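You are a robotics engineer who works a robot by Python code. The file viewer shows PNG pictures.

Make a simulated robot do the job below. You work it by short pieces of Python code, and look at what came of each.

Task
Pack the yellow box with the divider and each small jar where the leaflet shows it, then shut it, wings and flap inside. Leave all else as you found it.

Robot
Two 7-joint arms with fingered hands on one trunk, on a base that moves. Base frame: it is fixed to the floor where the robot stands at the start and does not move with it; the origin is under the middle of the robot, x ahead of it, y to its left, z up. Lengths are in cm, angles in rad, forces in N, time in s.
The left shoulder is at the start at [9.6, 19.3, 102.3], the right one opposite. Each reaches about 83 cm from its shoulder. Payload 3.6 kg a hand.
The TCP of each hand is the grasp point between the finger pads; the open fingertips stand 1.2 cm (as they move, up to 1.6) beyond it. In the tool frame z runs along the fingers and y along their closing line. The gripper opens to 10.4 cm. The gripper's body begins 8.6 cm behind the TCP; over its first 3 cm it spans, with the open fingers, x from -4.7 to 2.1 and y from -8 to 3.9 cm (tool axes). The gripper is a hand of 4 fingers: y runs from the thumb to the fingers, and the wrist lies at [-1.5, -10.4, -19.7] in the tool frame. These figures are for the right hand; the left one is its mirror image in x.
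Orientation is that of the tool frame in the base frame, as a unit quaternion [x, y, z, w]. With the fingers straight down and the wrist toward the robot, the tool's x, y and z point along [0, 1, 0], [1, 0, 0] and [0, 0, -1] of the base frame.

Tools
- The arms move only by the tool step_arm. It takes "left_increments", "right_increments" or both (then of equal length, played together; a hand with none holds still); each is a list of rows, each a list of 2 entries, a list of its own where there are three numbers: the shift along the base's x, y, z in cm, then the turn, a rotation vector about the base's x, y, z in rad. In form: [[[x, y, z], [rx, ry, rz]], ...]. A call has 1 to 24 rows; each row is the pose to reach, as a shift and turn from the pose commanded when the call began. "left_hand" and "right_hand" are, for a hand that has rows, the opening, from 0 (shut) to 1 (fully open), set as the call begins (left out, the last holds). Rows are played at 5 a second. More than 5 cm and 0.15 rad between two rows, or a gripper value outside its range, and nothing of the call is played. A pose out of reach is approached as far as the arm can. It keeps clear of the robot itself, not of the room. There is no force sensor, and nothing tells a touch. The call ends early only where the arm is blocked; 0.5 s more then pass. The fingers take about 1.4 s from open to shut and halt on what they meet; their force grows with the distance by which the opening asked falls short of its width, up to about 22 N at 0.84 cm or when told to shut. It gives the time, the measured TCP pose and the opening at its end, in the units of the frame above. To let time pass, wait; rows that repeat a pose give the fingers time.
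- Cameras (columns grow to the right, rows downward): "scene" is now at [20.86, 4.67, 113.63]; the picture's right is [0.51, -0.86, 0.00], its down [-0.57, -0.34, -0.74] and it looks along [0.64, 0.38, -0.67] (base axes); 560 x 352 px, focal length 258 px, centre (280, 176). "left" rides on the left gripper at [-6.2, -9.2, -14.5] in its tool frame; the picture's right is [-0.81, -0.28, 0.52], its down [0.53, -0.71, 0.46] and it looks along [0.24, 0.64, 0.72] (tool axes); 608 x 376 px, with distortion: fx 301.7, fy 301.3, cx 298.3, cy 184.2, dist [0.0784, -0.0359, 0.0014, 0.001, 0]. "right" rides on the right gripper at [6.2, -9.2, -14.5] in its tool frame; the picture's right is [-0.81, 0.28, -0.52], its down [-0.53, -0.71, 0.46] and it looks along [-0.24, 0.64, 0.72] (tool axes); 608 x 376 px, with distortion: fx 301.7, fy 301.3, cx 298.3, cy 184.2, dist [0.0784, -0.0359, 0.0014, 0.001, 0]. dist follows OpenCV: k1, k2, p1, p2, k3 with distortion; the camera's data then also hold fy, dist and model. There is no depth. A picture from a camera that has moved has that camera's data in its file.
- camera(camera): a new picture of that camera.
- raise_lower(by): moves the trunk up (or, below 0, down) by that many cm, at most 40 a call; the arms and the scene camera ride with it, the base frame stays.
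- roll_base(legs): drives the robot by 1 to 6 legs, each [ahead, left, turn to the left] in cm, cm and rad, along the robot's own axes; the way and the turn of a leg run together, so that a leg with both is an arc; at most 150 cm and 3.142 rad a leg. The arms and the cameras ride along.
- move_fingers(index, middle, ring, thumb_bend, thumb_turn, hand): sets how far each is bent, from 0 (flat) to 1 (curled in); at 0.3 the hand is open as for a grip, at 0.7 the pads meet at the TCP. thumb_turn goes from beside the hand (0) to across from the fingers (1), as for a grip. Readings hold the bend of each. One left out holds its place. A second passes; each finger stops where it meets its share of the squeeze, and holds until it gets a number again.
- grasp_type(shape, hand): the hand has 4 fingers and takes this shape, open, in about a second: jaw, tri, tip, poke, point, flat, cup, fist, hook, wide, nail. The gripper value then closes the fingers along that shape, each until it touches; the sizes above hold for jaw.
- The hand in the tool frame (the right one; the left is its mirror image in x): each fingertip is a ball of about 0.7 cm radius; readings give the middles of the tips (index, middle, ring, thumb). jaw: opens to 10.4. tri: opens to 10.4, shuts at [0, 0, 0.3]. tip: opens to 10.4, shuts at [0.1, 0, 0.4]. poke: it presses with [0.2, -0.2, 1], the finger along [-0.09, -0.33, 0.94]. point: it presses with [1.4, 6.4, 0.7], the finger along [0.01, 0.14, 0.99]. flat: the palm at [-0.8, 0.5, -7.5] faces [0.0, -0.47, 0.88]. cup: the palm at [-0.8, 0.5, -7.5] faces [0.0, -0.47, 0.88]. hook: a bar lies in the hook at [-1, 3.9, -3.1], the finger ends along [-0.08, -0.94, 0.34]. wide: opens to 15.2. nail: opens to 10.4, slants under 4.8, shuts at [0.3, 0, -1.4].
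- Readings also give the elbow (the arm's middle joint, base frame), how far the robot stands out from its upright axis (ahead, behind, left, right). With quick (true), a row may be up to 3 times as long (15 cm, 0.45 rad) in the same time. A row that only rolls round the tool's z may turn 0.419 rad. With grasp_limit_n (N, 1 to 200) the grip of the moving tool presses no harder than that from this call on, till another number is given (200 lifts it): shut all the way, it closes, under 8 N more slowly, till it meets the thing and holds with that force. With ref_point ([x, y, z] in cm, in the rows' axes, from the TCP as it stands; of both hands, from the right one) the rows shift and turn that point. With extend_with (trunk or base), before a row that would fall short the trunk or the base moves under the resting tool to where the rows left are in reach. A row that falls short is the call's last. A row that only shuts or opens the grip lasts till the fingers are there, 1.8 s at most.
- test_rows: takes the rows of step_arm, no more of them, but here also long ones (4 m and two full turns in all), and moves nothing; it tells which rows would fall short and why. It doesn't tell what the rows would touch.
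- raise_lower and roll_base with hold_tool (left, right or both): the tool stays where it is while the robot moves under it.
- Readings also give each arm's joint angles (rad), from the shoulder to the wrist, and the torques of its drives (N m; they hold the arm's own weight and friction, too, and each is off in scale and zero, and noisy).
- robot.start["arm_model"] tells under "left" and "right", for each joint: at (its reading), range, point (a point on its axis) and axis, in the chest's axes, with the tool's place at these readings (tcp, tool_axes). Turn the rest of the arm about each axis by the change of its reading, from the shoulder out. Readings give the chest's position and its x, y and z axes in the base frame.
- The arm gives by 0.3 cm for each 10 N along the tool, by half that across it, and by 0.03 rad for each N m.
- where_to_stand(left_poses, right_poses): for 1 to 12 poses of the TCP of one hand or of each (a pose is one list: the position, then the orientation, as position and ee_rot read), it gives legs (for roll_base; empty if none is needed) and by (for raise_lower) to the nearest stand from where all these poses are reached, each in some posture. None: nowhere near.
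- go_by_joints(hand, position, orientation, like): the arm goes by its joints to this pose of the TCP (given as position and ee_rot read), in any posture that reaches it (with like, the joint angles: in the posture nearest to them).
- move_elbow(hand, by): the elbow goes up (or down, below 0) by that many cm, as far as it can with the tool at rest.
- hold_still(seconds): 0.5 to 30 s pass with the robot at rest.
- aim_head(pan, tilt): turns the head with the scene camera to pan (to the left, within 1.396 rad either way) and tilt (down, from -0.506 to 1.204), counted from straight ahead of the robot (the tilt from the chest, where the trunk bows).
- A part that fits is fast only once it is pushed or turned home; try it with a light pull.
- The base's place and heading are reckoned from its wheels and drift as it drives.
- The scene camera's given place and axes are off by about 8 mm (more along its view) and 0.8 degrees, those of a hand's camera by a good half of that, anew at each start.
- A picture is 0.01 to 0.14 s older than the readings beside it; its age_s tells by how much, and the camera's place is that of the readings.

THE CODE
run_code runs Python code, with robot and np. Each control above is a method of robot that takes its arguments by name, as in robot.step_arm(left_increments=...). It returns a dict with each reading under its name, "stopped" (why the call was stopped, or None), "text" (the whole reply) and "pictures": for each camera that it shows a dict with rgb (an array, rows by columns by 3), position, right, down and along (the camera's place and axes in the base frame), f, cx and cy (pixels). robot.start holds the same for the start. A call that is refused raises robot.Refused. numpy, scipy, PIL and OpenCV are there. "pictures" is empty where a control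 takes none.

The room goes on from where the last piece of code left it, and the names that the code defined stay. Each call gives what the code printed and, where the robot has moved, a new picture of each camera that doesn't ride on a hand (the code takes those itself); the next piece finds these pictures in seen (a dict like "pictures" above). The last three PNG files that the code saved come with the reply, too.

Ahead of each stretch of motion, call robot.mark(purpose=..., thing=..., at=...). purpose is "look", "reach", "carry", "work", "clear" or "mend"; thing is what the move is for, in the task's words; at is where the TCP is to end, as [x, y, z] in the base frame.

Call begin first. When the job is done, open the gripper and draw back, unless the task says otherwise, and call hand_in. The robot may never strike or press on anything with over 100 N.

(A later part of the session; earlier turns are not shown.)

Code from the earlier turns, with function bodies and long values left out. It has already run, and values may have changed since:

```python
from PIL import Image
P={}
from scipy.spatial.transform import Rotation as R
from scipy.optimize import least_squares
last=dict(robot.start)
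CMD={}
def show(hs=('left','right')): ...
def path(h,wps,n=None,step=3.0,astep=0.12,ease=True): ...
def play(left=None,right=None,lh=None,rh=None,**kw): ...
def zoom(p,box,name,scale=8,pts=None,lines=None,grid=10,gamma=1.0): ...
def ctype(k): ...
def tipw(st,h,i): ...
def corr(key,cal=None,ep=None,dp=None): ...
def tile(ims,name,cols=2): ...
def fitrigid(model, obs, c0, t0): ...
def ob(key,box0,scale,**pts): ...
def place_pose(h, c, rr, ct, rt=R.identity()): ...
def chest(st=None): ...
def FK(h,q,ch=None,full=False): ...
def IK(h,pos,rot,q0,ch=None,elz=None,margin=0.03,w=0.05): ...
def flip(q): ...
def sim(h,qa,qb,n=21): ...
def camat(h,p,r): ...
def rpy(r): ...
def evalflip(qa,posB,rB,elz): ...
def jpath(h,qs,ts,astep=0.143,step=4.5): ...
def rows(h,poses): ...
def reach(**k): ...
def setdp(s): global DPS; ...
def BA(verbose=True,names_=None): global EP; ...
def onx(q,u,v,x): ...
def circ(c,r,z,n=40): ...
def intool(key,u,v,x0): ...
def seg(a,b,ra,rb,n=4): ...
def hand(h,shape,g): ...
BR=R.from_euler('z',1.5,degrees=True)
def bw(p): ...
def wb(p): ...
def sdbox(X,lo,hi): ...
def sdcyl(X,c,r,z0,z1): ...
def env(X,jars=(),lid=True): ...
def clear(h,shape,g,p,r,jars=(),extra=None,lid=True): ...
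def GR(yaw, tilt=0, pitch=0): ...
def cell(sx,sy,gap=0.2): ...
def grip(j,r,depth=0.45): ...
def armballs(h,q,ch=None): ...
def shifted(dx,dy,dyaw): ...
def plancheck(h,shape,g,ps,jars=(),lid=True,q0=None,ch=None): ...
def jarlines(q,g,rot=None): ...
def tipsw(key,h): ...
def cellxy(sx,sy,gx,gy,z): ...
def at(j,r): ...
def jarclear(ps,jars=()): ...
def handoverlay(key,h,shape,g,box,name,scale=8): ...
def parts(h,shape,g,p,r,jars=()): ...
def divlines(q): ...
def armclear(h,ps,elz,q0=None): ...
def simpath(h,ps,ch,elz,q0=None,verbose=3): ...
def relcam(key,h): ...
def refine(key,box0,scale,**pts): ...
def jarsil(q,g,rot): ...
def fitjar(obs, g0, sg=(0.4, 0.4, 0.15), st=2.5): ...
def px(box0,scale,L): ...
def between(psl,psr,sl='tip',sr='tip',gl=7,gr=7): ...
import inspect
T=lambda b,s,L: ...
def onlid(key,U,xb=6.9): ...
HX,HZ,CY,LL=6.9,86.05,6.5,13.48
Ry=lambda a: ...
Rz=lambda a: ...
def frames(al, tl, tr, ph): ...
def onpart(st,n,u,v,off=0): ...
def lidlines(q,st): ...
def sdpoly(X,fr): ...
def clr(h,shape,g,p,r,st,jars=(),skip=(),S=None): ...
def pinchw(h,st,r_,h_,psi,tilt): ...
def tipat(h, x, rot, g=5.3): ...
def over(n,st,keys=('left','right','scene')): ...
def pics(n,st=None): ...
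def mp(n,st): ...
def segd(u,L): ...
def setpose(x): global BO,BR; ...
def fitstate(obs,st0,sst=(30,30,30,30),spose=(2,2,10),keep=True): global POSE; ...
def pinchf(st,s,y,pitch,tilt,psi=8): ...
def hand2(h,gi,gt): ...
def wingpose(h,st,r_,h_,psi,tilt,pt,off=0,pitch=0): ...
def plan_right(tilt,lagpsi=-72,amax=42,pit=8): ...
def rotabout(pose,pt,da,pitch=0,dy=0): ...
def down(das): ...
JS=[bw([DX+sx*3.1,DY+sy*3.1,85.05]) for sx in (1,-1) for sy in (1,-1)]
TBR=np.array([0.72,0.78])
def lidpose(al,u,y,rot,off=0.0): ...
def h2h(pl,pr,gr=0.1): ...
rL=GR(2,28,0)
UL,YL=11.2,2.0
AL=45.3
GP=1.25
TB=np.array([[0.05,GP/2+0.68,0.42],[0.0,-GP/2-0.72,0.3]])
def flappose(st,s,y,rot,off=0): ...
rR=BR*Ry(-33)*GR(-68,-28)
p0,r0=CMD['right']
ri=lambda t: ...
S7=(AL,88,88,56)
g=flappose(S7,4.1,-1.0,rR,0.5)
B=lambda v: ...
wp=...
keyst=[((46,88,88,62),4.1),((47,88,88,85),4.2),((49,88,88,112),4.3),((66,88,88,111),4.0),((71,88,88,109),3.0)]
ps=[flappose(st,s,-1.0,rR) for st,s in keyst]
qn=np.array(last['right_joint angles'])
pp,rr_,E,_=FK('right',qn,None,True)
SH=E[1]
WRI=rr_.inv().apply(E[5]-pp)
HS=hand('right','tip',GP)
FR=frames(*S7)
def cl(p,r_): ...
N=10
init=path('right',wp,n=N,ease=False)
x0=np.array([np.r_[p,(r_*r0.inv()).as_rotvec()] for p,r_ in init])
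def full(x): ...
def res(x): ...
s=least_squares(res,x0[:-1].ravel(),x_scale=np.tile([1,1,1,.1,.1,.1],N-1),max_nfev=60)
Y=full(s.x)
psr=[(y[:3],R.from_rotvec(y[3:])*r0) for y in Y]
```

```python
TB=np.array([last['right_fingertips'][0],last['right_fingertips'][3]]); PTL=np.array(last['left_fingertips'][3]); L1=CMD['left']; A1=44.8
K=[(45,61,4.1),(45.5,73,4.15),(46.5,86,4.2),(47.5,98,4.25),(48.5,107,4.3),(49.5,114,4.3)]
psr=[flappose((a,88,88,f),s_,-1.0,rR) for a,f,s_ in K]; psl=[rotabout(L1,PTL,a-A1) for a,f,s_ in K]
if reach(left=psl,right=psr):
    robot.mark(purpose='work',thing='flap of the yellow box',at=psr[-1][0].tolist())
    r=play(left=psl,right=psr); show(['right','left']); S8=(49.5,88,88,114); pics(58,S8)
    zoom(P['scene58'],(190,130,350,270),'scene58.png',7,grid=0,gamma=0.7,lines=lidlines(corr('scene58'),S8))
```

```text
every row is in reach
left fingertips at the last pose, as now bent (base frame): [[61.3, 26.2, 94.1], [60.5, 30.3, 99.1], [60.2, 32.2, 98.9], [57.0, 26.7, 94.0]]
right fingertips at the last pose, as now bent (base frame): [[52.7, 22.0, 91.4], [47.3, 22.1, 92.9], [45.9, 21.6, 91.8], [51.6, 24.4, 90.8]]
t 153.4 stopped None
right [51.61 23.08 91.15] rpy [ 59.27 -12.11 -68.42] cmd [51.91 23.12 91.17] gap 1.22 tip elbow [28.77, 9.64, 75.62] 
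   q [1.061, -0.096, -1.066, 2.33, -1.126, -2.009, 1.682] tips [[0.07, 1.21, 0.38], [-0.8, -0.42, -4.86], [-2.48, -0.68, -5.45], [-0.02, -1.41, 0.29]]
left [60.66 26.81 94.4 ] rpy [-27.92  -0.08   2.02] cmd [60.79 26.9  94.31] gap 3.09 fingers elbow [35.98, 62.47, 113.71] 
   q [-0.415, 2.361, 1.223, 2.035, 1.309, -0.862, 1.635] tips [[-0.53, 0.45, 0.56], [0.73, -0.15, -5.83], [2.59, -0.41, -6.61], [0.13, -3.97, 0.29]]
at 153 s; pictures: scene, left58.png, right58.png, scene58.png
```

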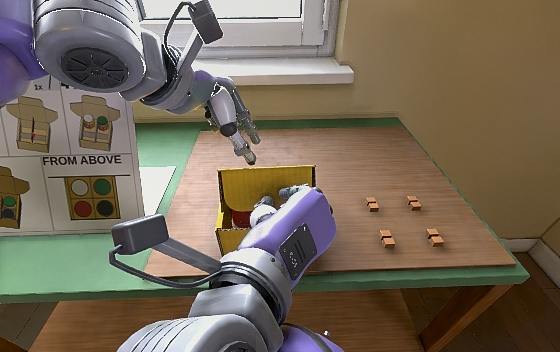

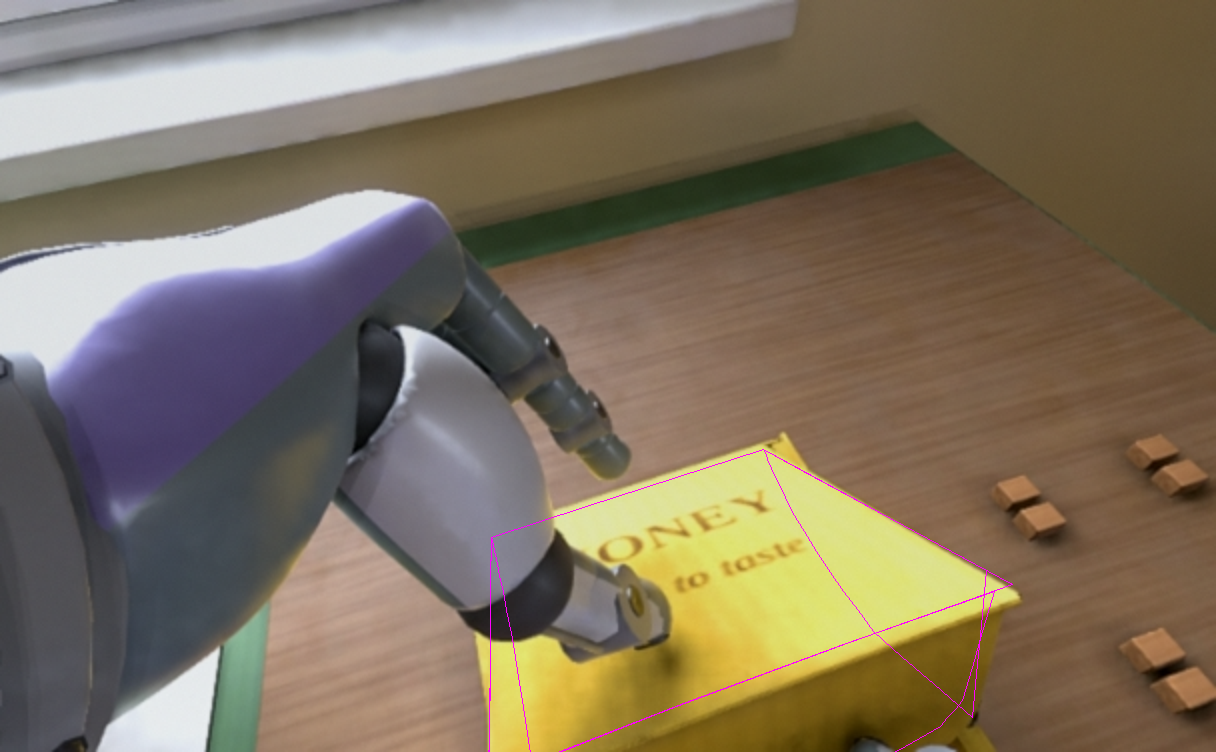

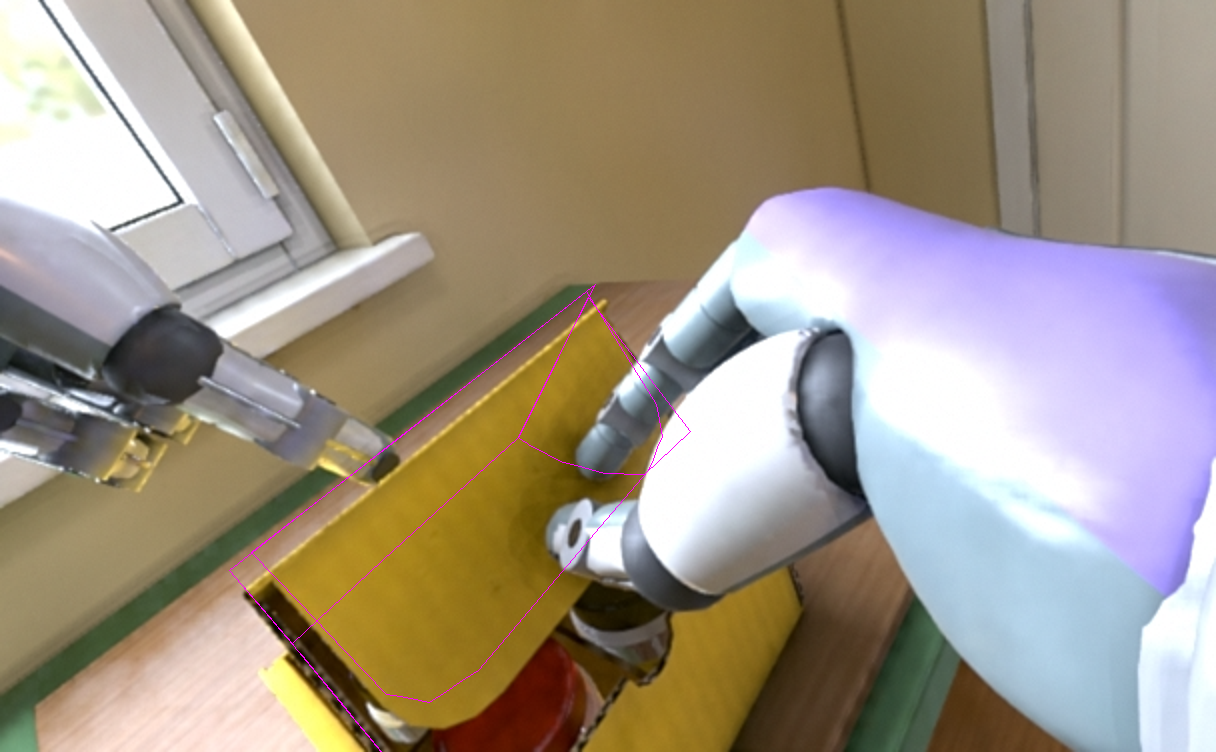

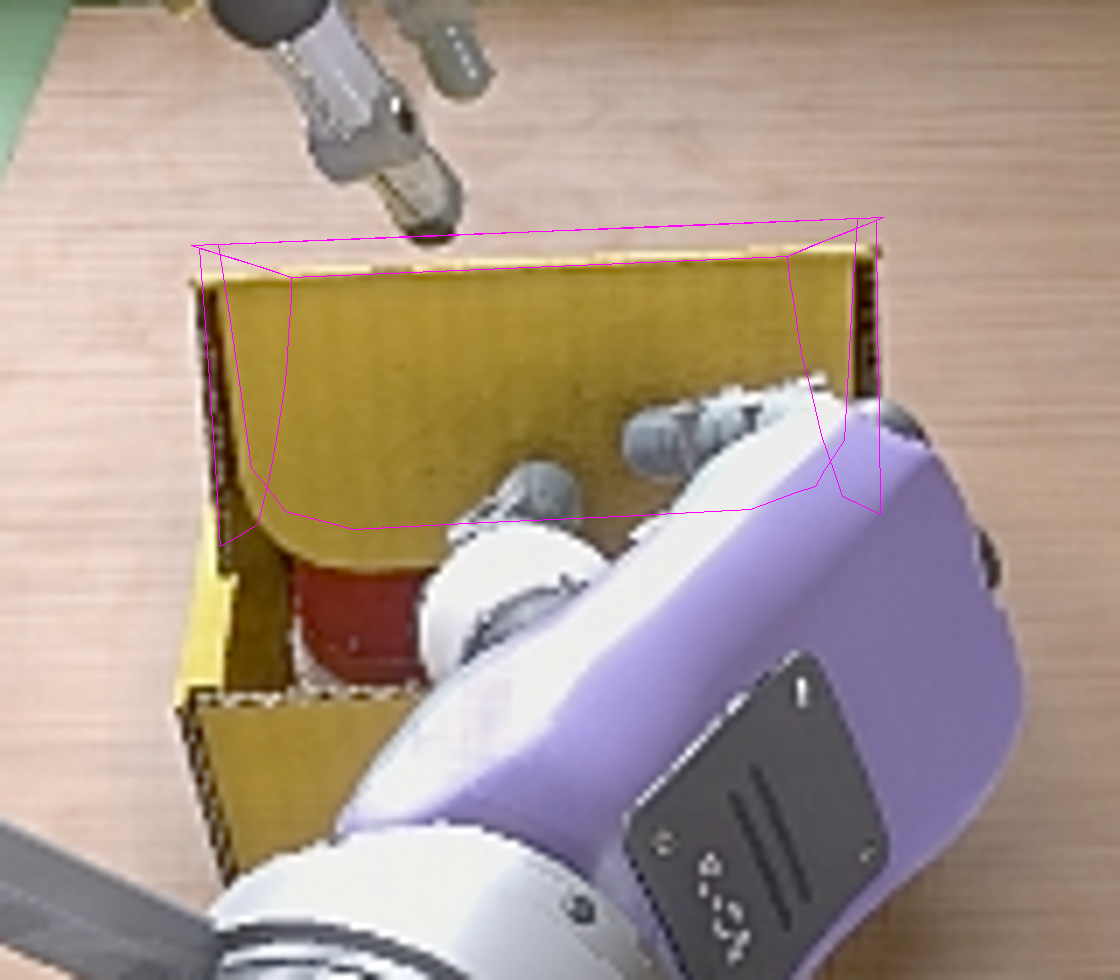

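```python
obs=[('scene58',(190,130),7,dict(wLfo=(177,708),lidTL=(193,284),lidTR=(882,252),flapT=[(350,571),(410,569),(290,555)],wingL=(222,577))),
('right58',(0,0),2,dict(lidTL=(244,595),lidTR=(606,301),wLbo=(259,670),fbr=(805,605),notchL=(622,680),notchR=(668,620),flapT=[(500,690),(550,632),(455,724),(415,722)])),
('left58',(0,0),2,dict(lidTR=(1020,600),wRbo=(784,433),crF=[(700,703),(900,638)],wingR=(975,720)))]
S8=fitstate(obs,(53,88,88,108),spose=(.3,.3,1),sst=(30,1,1,30)); over(58,S8,('left','right'))
def ftip(st): return (wb(onpart(st,'flap',6.17,0,0.15))-[0,0,0]).round(2)
print(ftip(S8), np.linalg.norm((ftip(S8)-[HX,0,HZ])))
for h,n,k in (('left','lid','left58'),('right','flap','right58')):
    o,a,b,c,_=frames(*S8)[n]; print([(np.array([a,b,c])@(t-o)).round(2) for t in tipsw(k,h)])
```

```text
pose [-0.56 -1.46  1.34] state [ 51.9  88.   87.5 108. ]
{('right58', 'fbr'): [-0.2, 2.2], ('right58', 'notchL'): [2.3, -0.6], ('left58', 'wRbo'): [2.4, 1.0], ('left58', 'crF'): [4.1, 0.5], ('left58', 'wingR'): [-1.8, -1.0]}
[-5.97  0.   88.63] 13.12605424337413
[array([7.82, 1.36, 4.16]), array([11.24,  2.13,  1.38])]
[array([ 3.57, -2.21,  0.73]), array([4.43, 0.17, 1.41])]
at 153 s; pictures: left58.png, right58.png
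```

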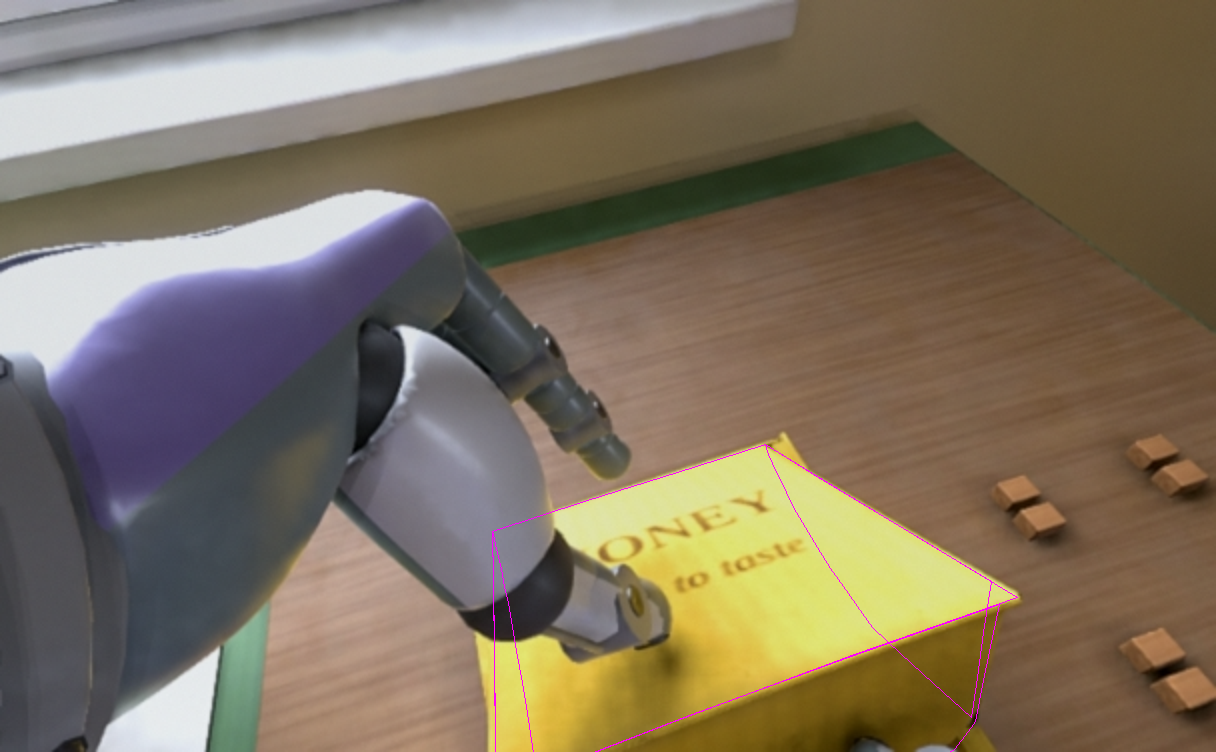

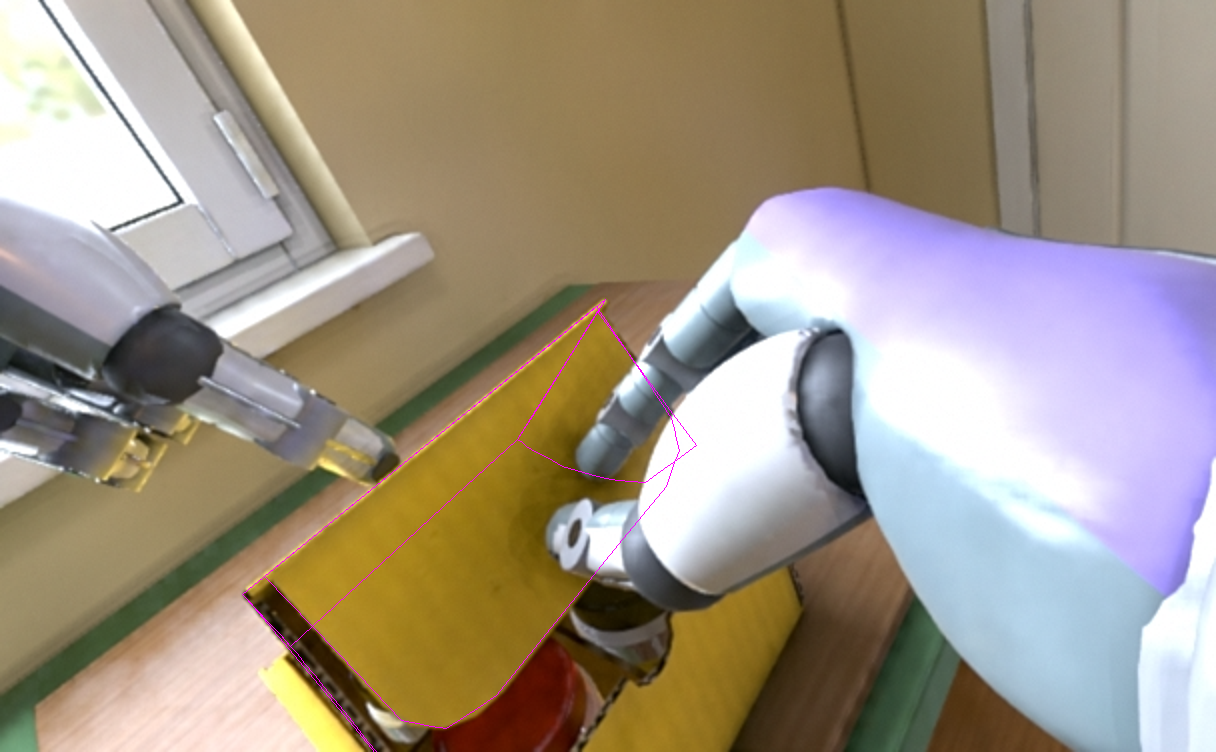

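```python
L2,R2=CMD['left'],CMD['right']; PIR=np.array(last['right_fingertips'][0]); PTL=np.array(last['left_fingertips'][3])
das=[1.5,5,9,13,16.5]
psr=[rotabout(R2,PIR,d) for d in das]; psl=[rotabout(L2,PTL,d+min(2.3,1.0*(i+1))) for i,d in enumerate(das)]
print(clr('right','tip',GP,*psr[-1],(68.5,88,88,108),JS,skip=[('flap',[0,34])]),h2h(psl[-1],psr[-1]),ftip((68.4,88,88,108)))
if reach(left=psl,right=psr):
    robot.mark(purpose='work',thing='flap and lid of the yellow box',at=psr[-1][0].tolist())
    r=play(left=psl,right=psr); show(['right','left']); S9=(68.4,88,88,108); pics(59,S9)
    zoom(P['scene59'],(190,130,350,270),'scene59.png',7,grid=0,gamma=0.7)
```

```text
[(0.02, 'flap', 1), (0.25, 'front', 34), (1.71, 'lid', 4)] 4.5 [-6.17  0.   84.86]
every row is in reach
left fingertips at the last pose, as now bent (base frame): [[59.2, 26.1, 91.2], [58.3, 30.2, 96.1], [58.1, 32.1, 96.0], [54.7, 26.6, 91.0]]
right fingertips at the last pose, as now bent (base frame): [[51.6, 22.0, 87.7], [46.3, 22.0, 89.2], [44.9, 21.5, 88.1], [50.6, 24.3, 87.1]]
t 154.9 stopped None
right [50.71 23.03 87.53] rpy [ 59.27 -12.11 -68.42] cmd [50.92 23.07 87.49] gap 1.47 tip elbow [26.25, 7.33, 73.84] 
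   q [0.974, -0.024, -1.115, 2.314, -1.138, -1.962, 1.803] tips [[0.0, 1.5, 0.43], [-0.86, -0.43, -4.76], [-2.48, -0.68, -5.45], [-0.02, -1.41, 0.29]]
left [58.46 27.04 92.1 ] rpy [-28.32   0.34   2.  ] cmd [58.65 26.8  91.35] gap 2.48 fingers elbow [35.89, 63.11, 113.07] 
   q [-0.438, 2.332, 1.197, 2.131, 1.206, -0.859, 1.738] tips [[-0.53, 0.45, 0.56], [0.73, -0.15, -5.83], [2.59, -0.41, -6.61], [-0.04, -3.55, 0.35]]
at 155 s; pictures: scene, left59.png, right59.png, scene59.png
```

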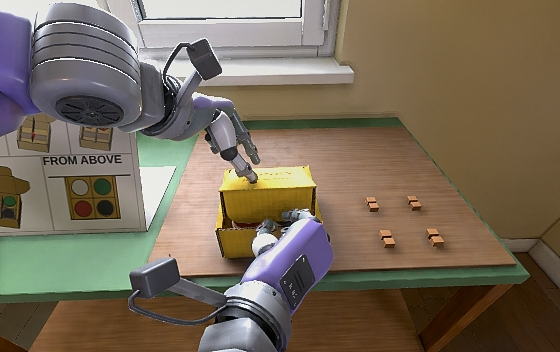

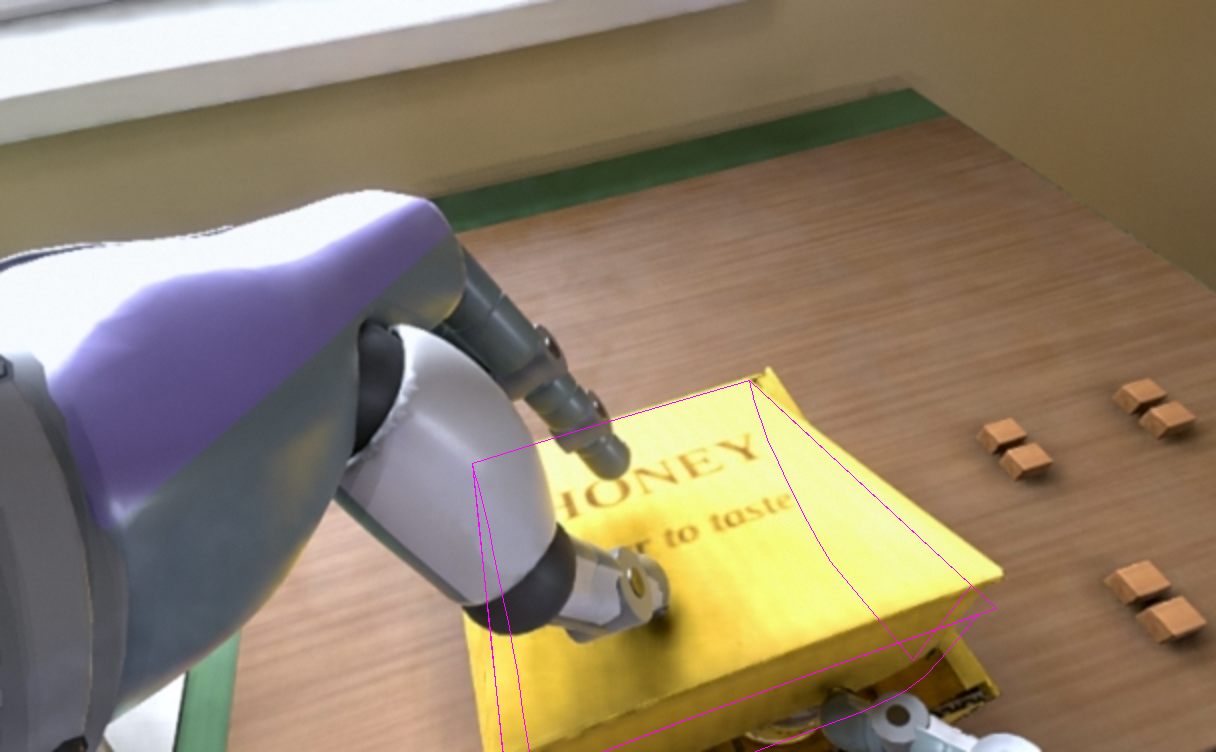

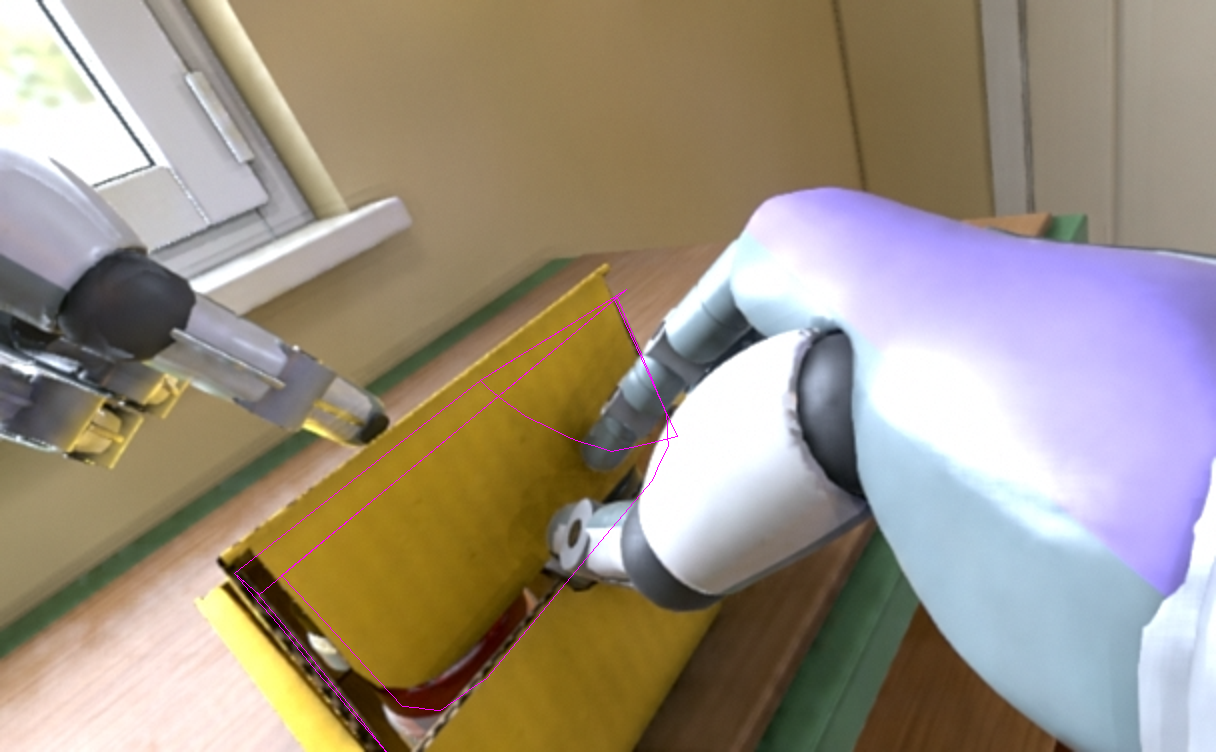

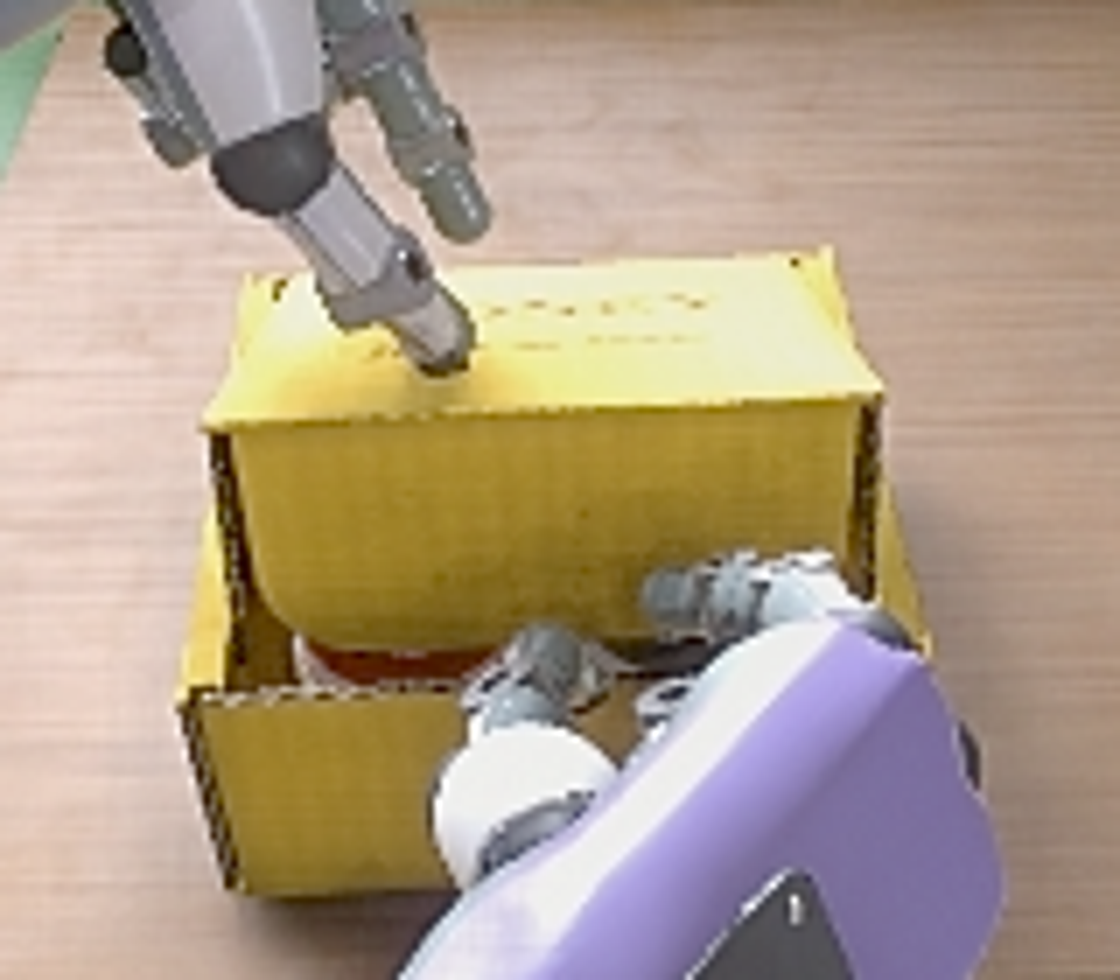

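```python
obs=[('scene59',(190,130),7,dict(wLfo=(177,708),fbl=(232,893),wLbo=(245,273),wRbo=(830,247),lidTL=(203,428),lidTR=(886,394),flapT=[(380,651),(460,649),(310,638)])),
('right59',(0,0),2,dict(lidTL=(218,562),lidTR=(607,267),wLbo=(196,601),flapT=[(470,645),(520,594),(425,683),(392,688)])),
('left59',(0,0),2,dict(lidTR=(1003,575),wRbo=(769,368),wRfo=(998,693),crF=[(700,688),(900,613)]))]
S9=fitstate(obs,(63,88,88,110),spose=(.3,.3,1),sst=(30,1,1,30)); print(ftip(S9))
for h,n,k in (('left','lid','left59'),('right','flap','right59')):
    o,a,b,c,_=frames(*S9)[n]; print([(np.array([a,b,c])@(t-o)).round(2) for t in tipsw(k,h)])
print(P['left58']['state']['left_joint torques'],last['left_joint torques'])
zoom(P['right59'],(90,260,260,376),'a.png',7,grid=0,gamma=0.5); zoom(P['left59'],(350,270,520,376),'b.png',7,grid=0,gamma=0.5)
a=zoom(P['scene59'],(210,180,260,240),'c.png',12,grid=0,gamma=0.5); b=zoom(P['scene59'],(285,180,335,240),'c.png',12,grid=0,gamma=0.5)
im=Image.new('RGB',(a.width*2,a.height)); im.paste(a,(0,0)); im.paste(b,(a.width,0)); im.save('c.png')
```

```text
pose [-0.61 -1.38  1.78] state [ 64.2  88.   88.  111.3]
{('scene59', 'wLfo'): [0.3, -2.1]}
[-5.87  0.   85.79]
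[array([7.67, 1.61, 2.74]), array([11.25,  2.23,  0.98])]
[array([ 4.37, -2.53,  0.8 ]), array([5.01, 0.14, 1.78])]
[12.49, 3.01, 8.03, -1.81, -0.51, 0.39, 0.2] [6.34, 4.96, 2.37, 1.59, 0.23, -0.38, -0.22]
at 155 s; pictures: a.png, b.png, c.png
```

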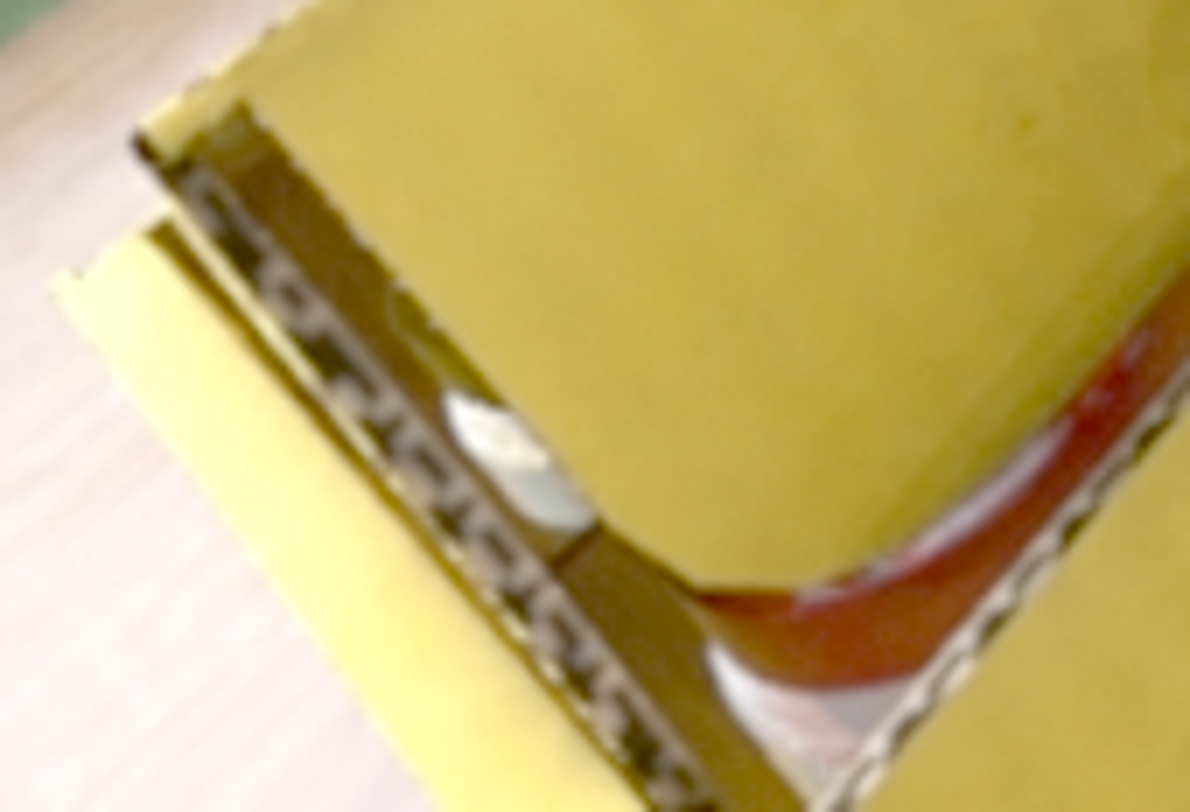

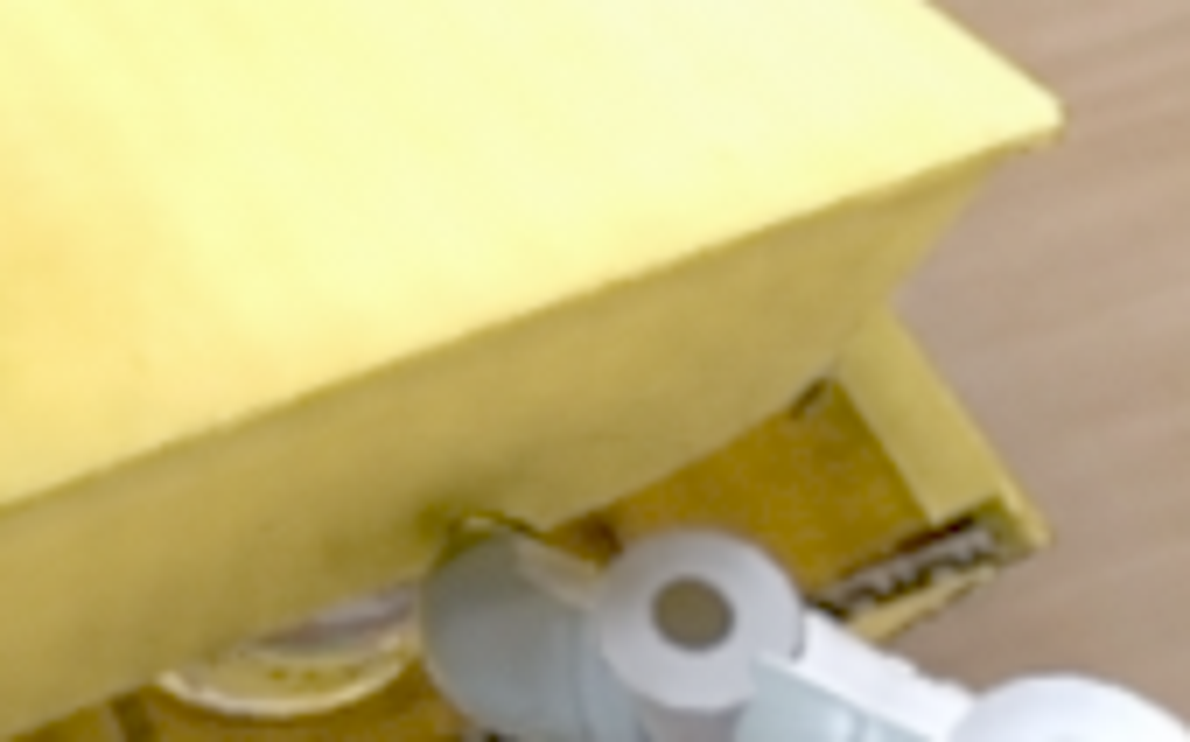

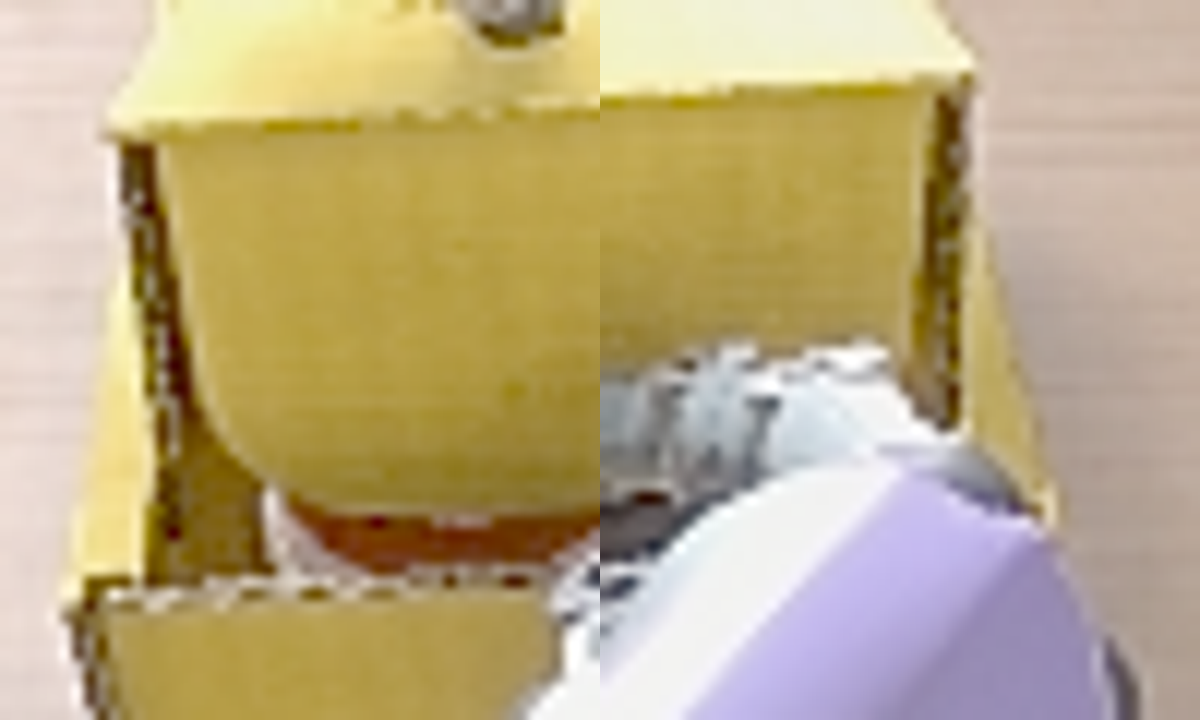

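```python
def force(h,st0,st1):
    q=np.array(st1[h+'_joint angles']); p,r_,pts,ax=FK(h,q,None,True); J=np.array([np.cross(ax[i],(p-pts[i])/100) for i in range(7)])
    d=np.array(st1[h+'_joint torques'])-np.array(st0[h+'_joint torques']); return (-np.linalg.lstsq(J,d,rcond=None)[0]).round(1)
print(force('left',P['left58']['state'],last), force('right',P['right58']['state'],last))
zoom(P['right44'],(100,270,320,376),'a.png',6,grid=0,gamma=0.5)
zoom(P['left54'],(290,230,500,310),'b.png',6,grid=0,gamma=0.5)
zoom(P['right54'],(270,280,460,376),'c.png',6,grid=0,gamma=0.5)
```

```text
[ 2.7  1.6 13.7] [ 4.6  1.  -1.1]
at 155 s; pictures: a.png, b.png, c.png
```

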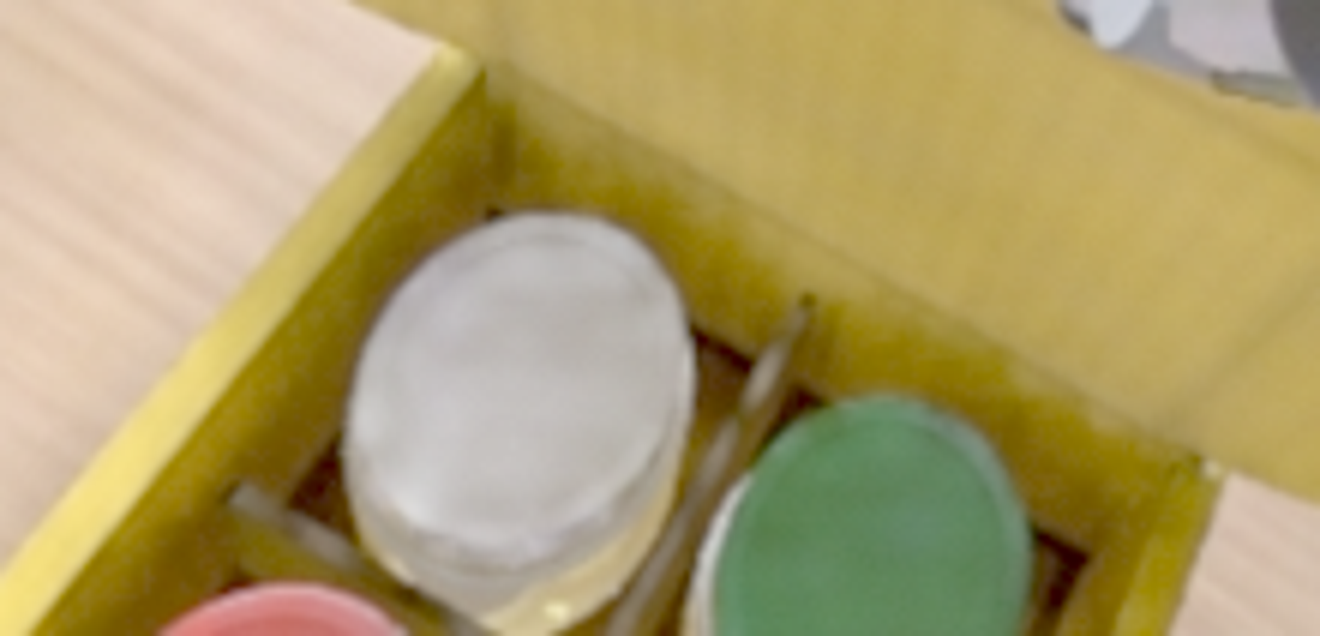

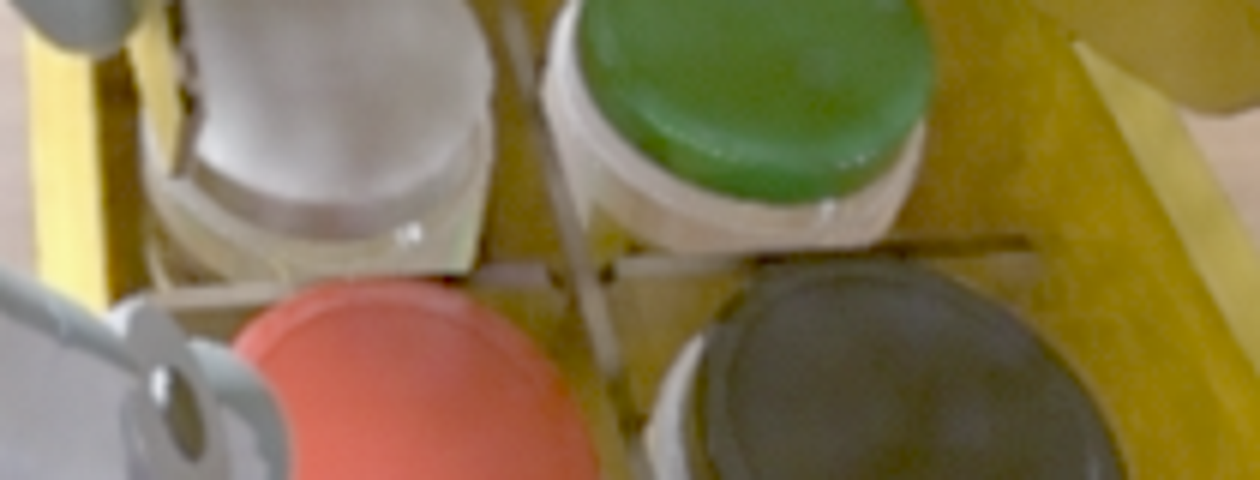

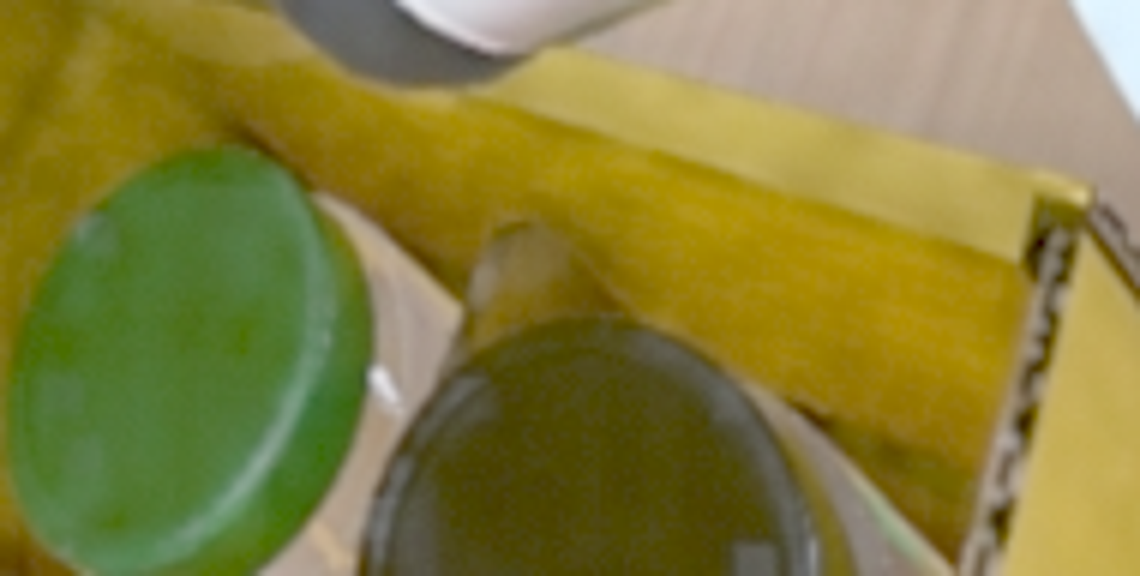

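```python
zoom(P['left42'],(360,240,608,376),'a.png',5,grid=0,gamma=0.5)
zoom(P['right42'],(60,260,300,376),'b.png',5,grid=0,gamma=0.5)
zoom(P['left38'],(320,120,440,200),'c.png',9,grid=0,gamma=0.6)
print(list(P))
```

```text
['scene0', 'left0', 'right0', 'right1', 'scene1', 'right2', 'left2', 'scene2', 'right3', 'scene3', 'right4', 'scene4', 'right5', 'scene5', 'right6', 'scene6', 'right7', 'scene7', 'right8', 'scene8', 'right9', 'scene9', 'right10', 'scene10', 'right11', 'right12', 'scene12', 'right13', 'scene13', 'right14', 'scene14', 'right15', 'scene15', 'right16', 'scene16', 'right17', 'scene17', 'right18', 'scene18', 'right19', 'scene19', 'right20', 'right21', 'right22', 'scene22', 'right23', 'scene23', 'right24', 'right25', 'scene25', 'right26', 'scene26', 'right27', 'scene27', 'right28', 'right29', 'scene30', 'right31', 'scene31', 'right32', 'scene32', 'right33', 'scene33', 'right34', 'left35', 'right35', 'scene35', 'left36', 'scene36', 'left37', 'right37', 'scene37', 'left38', 'right38', 'scene38', 'left39', 'right39', 'scene39', 'left40', 'right40', 'scene40', 'left41', 'right41', 'scene41', 'left42', 'right42', 'scene42', 'left43', 'right43', 'scene43', 'left44', 'right44', 'scene44', 'left45', 'right45', 'scene45', 'left46', 'right46', 'scene46', 'left47', 'right47', 'scene47', 'left48', 'right48', 'scene48', 'left49', 'right49', 'scene49', 'left50', 'right50', 'scene50', 'left51', 'right51', 'scene51', 'left52', 'right52', 'scene52', 'left53', 'right53', 'scene53', 'left54', 'right54', 'scene54', 'left55', 'right55', 'scene55', 'left56', 'right56', 'scene56', 'left57', 'right57', 'scene57', 'left58', 'right58', 'scene58', 'left59', 'right59', 'scene59']
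at 155 s; pictures: a.png, b.png, c.png
```

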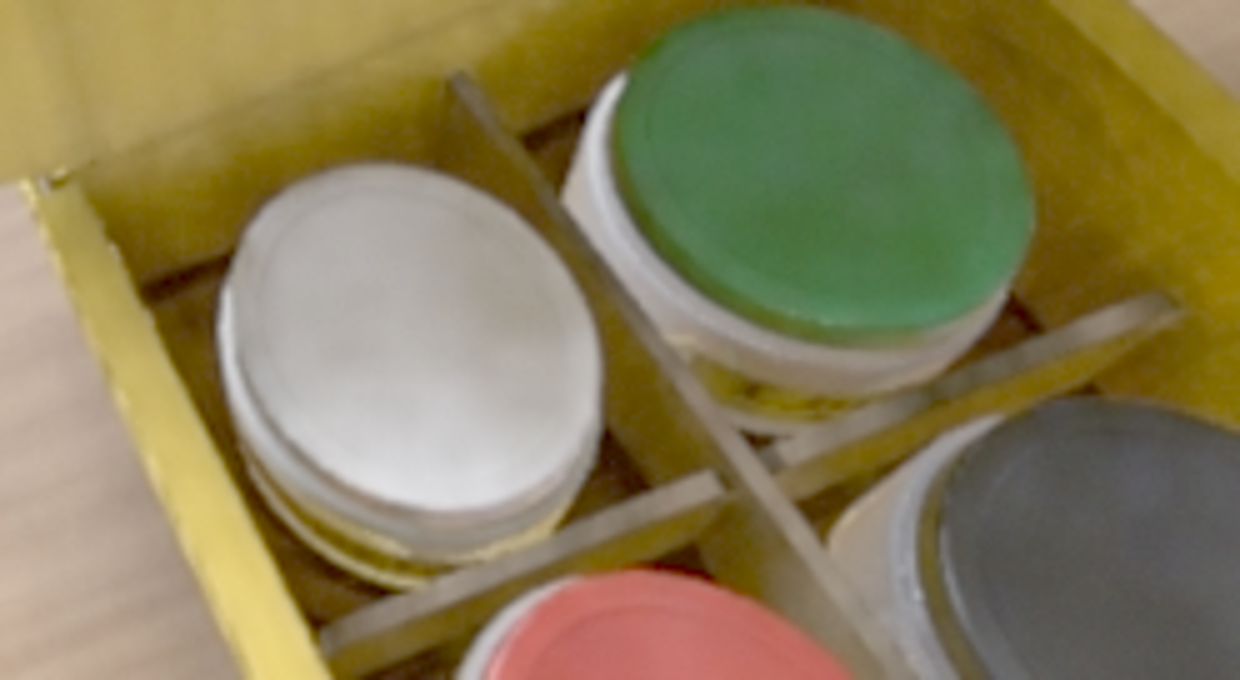

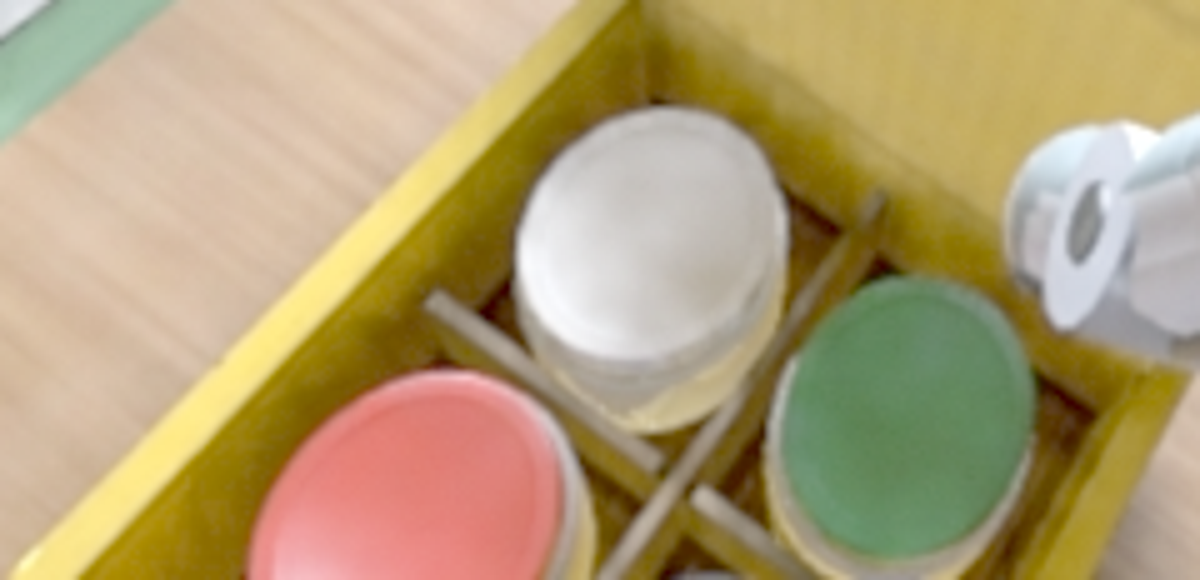

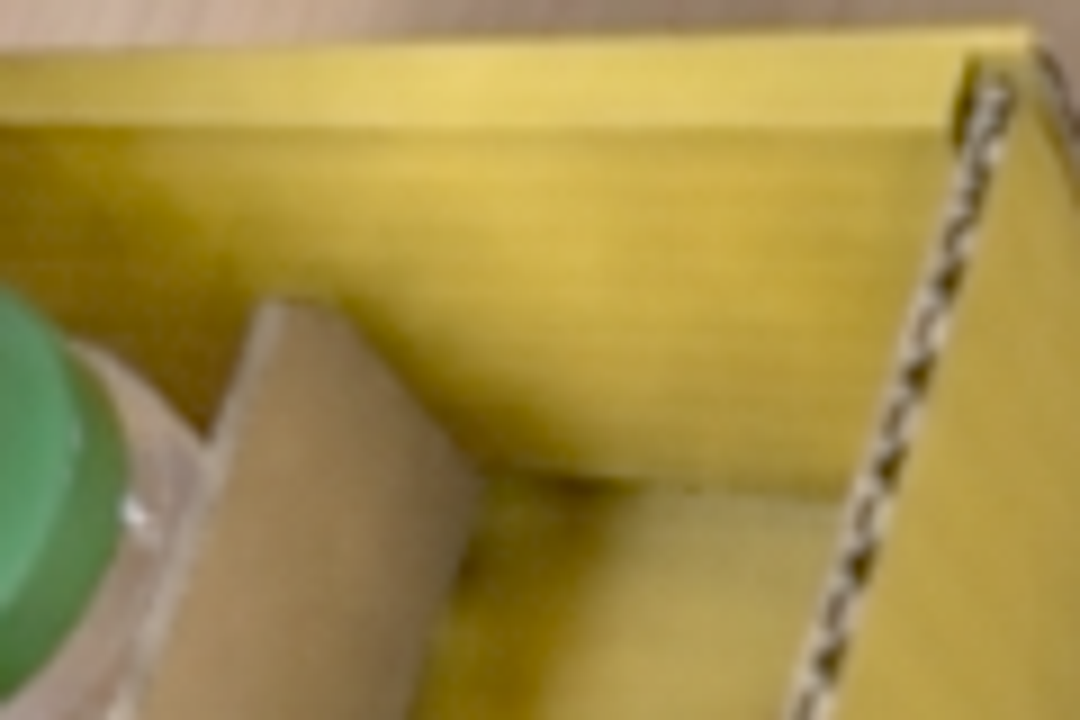

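```python
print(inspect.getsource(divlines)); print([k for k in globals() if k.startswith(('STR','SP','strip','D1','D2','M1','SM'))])
zoom(P['left50'],(295,290,480,340),'a.png',7,grid=0,gamma=0.5)
a=zoom(P['scene52'],(215,185,325,230),'b.png',11,grid=0,gamma=0.5); b=zoom(P['scene42'],(200,180,310,225),'b.png',11,grid=0,gamma=0.5)
im=Image.new('RGB',(a.width,a.height*2)); im.paste(a,(0,0)); im.paste(b,(0,a.height)); im.save('b.png')
ims=[Image.fromarray(P[k]['rgb']) for k in ('right2','right3','right4','right5','right6','right7','right8','right9','right10')]
im=Image.new('RGB',(608*3,376*3))
for i,x in enumerate(ims): im.paste(x,(608*(i%3),376*(i//3)))
im.save('c.png')
```

```text
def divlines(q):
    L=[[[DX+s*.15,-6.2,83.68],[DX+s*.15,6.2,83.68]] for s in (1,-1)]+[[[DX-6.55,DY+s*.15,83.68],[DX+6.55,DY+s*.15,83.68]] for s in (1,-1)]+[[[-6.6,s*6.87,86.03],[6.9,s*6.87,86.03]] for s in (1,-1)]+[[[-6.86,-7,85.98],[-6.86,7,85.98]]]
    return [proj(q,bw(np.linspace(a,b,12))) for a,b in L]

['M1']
at 155 s; pictures: a.png, b.png, c.png
```

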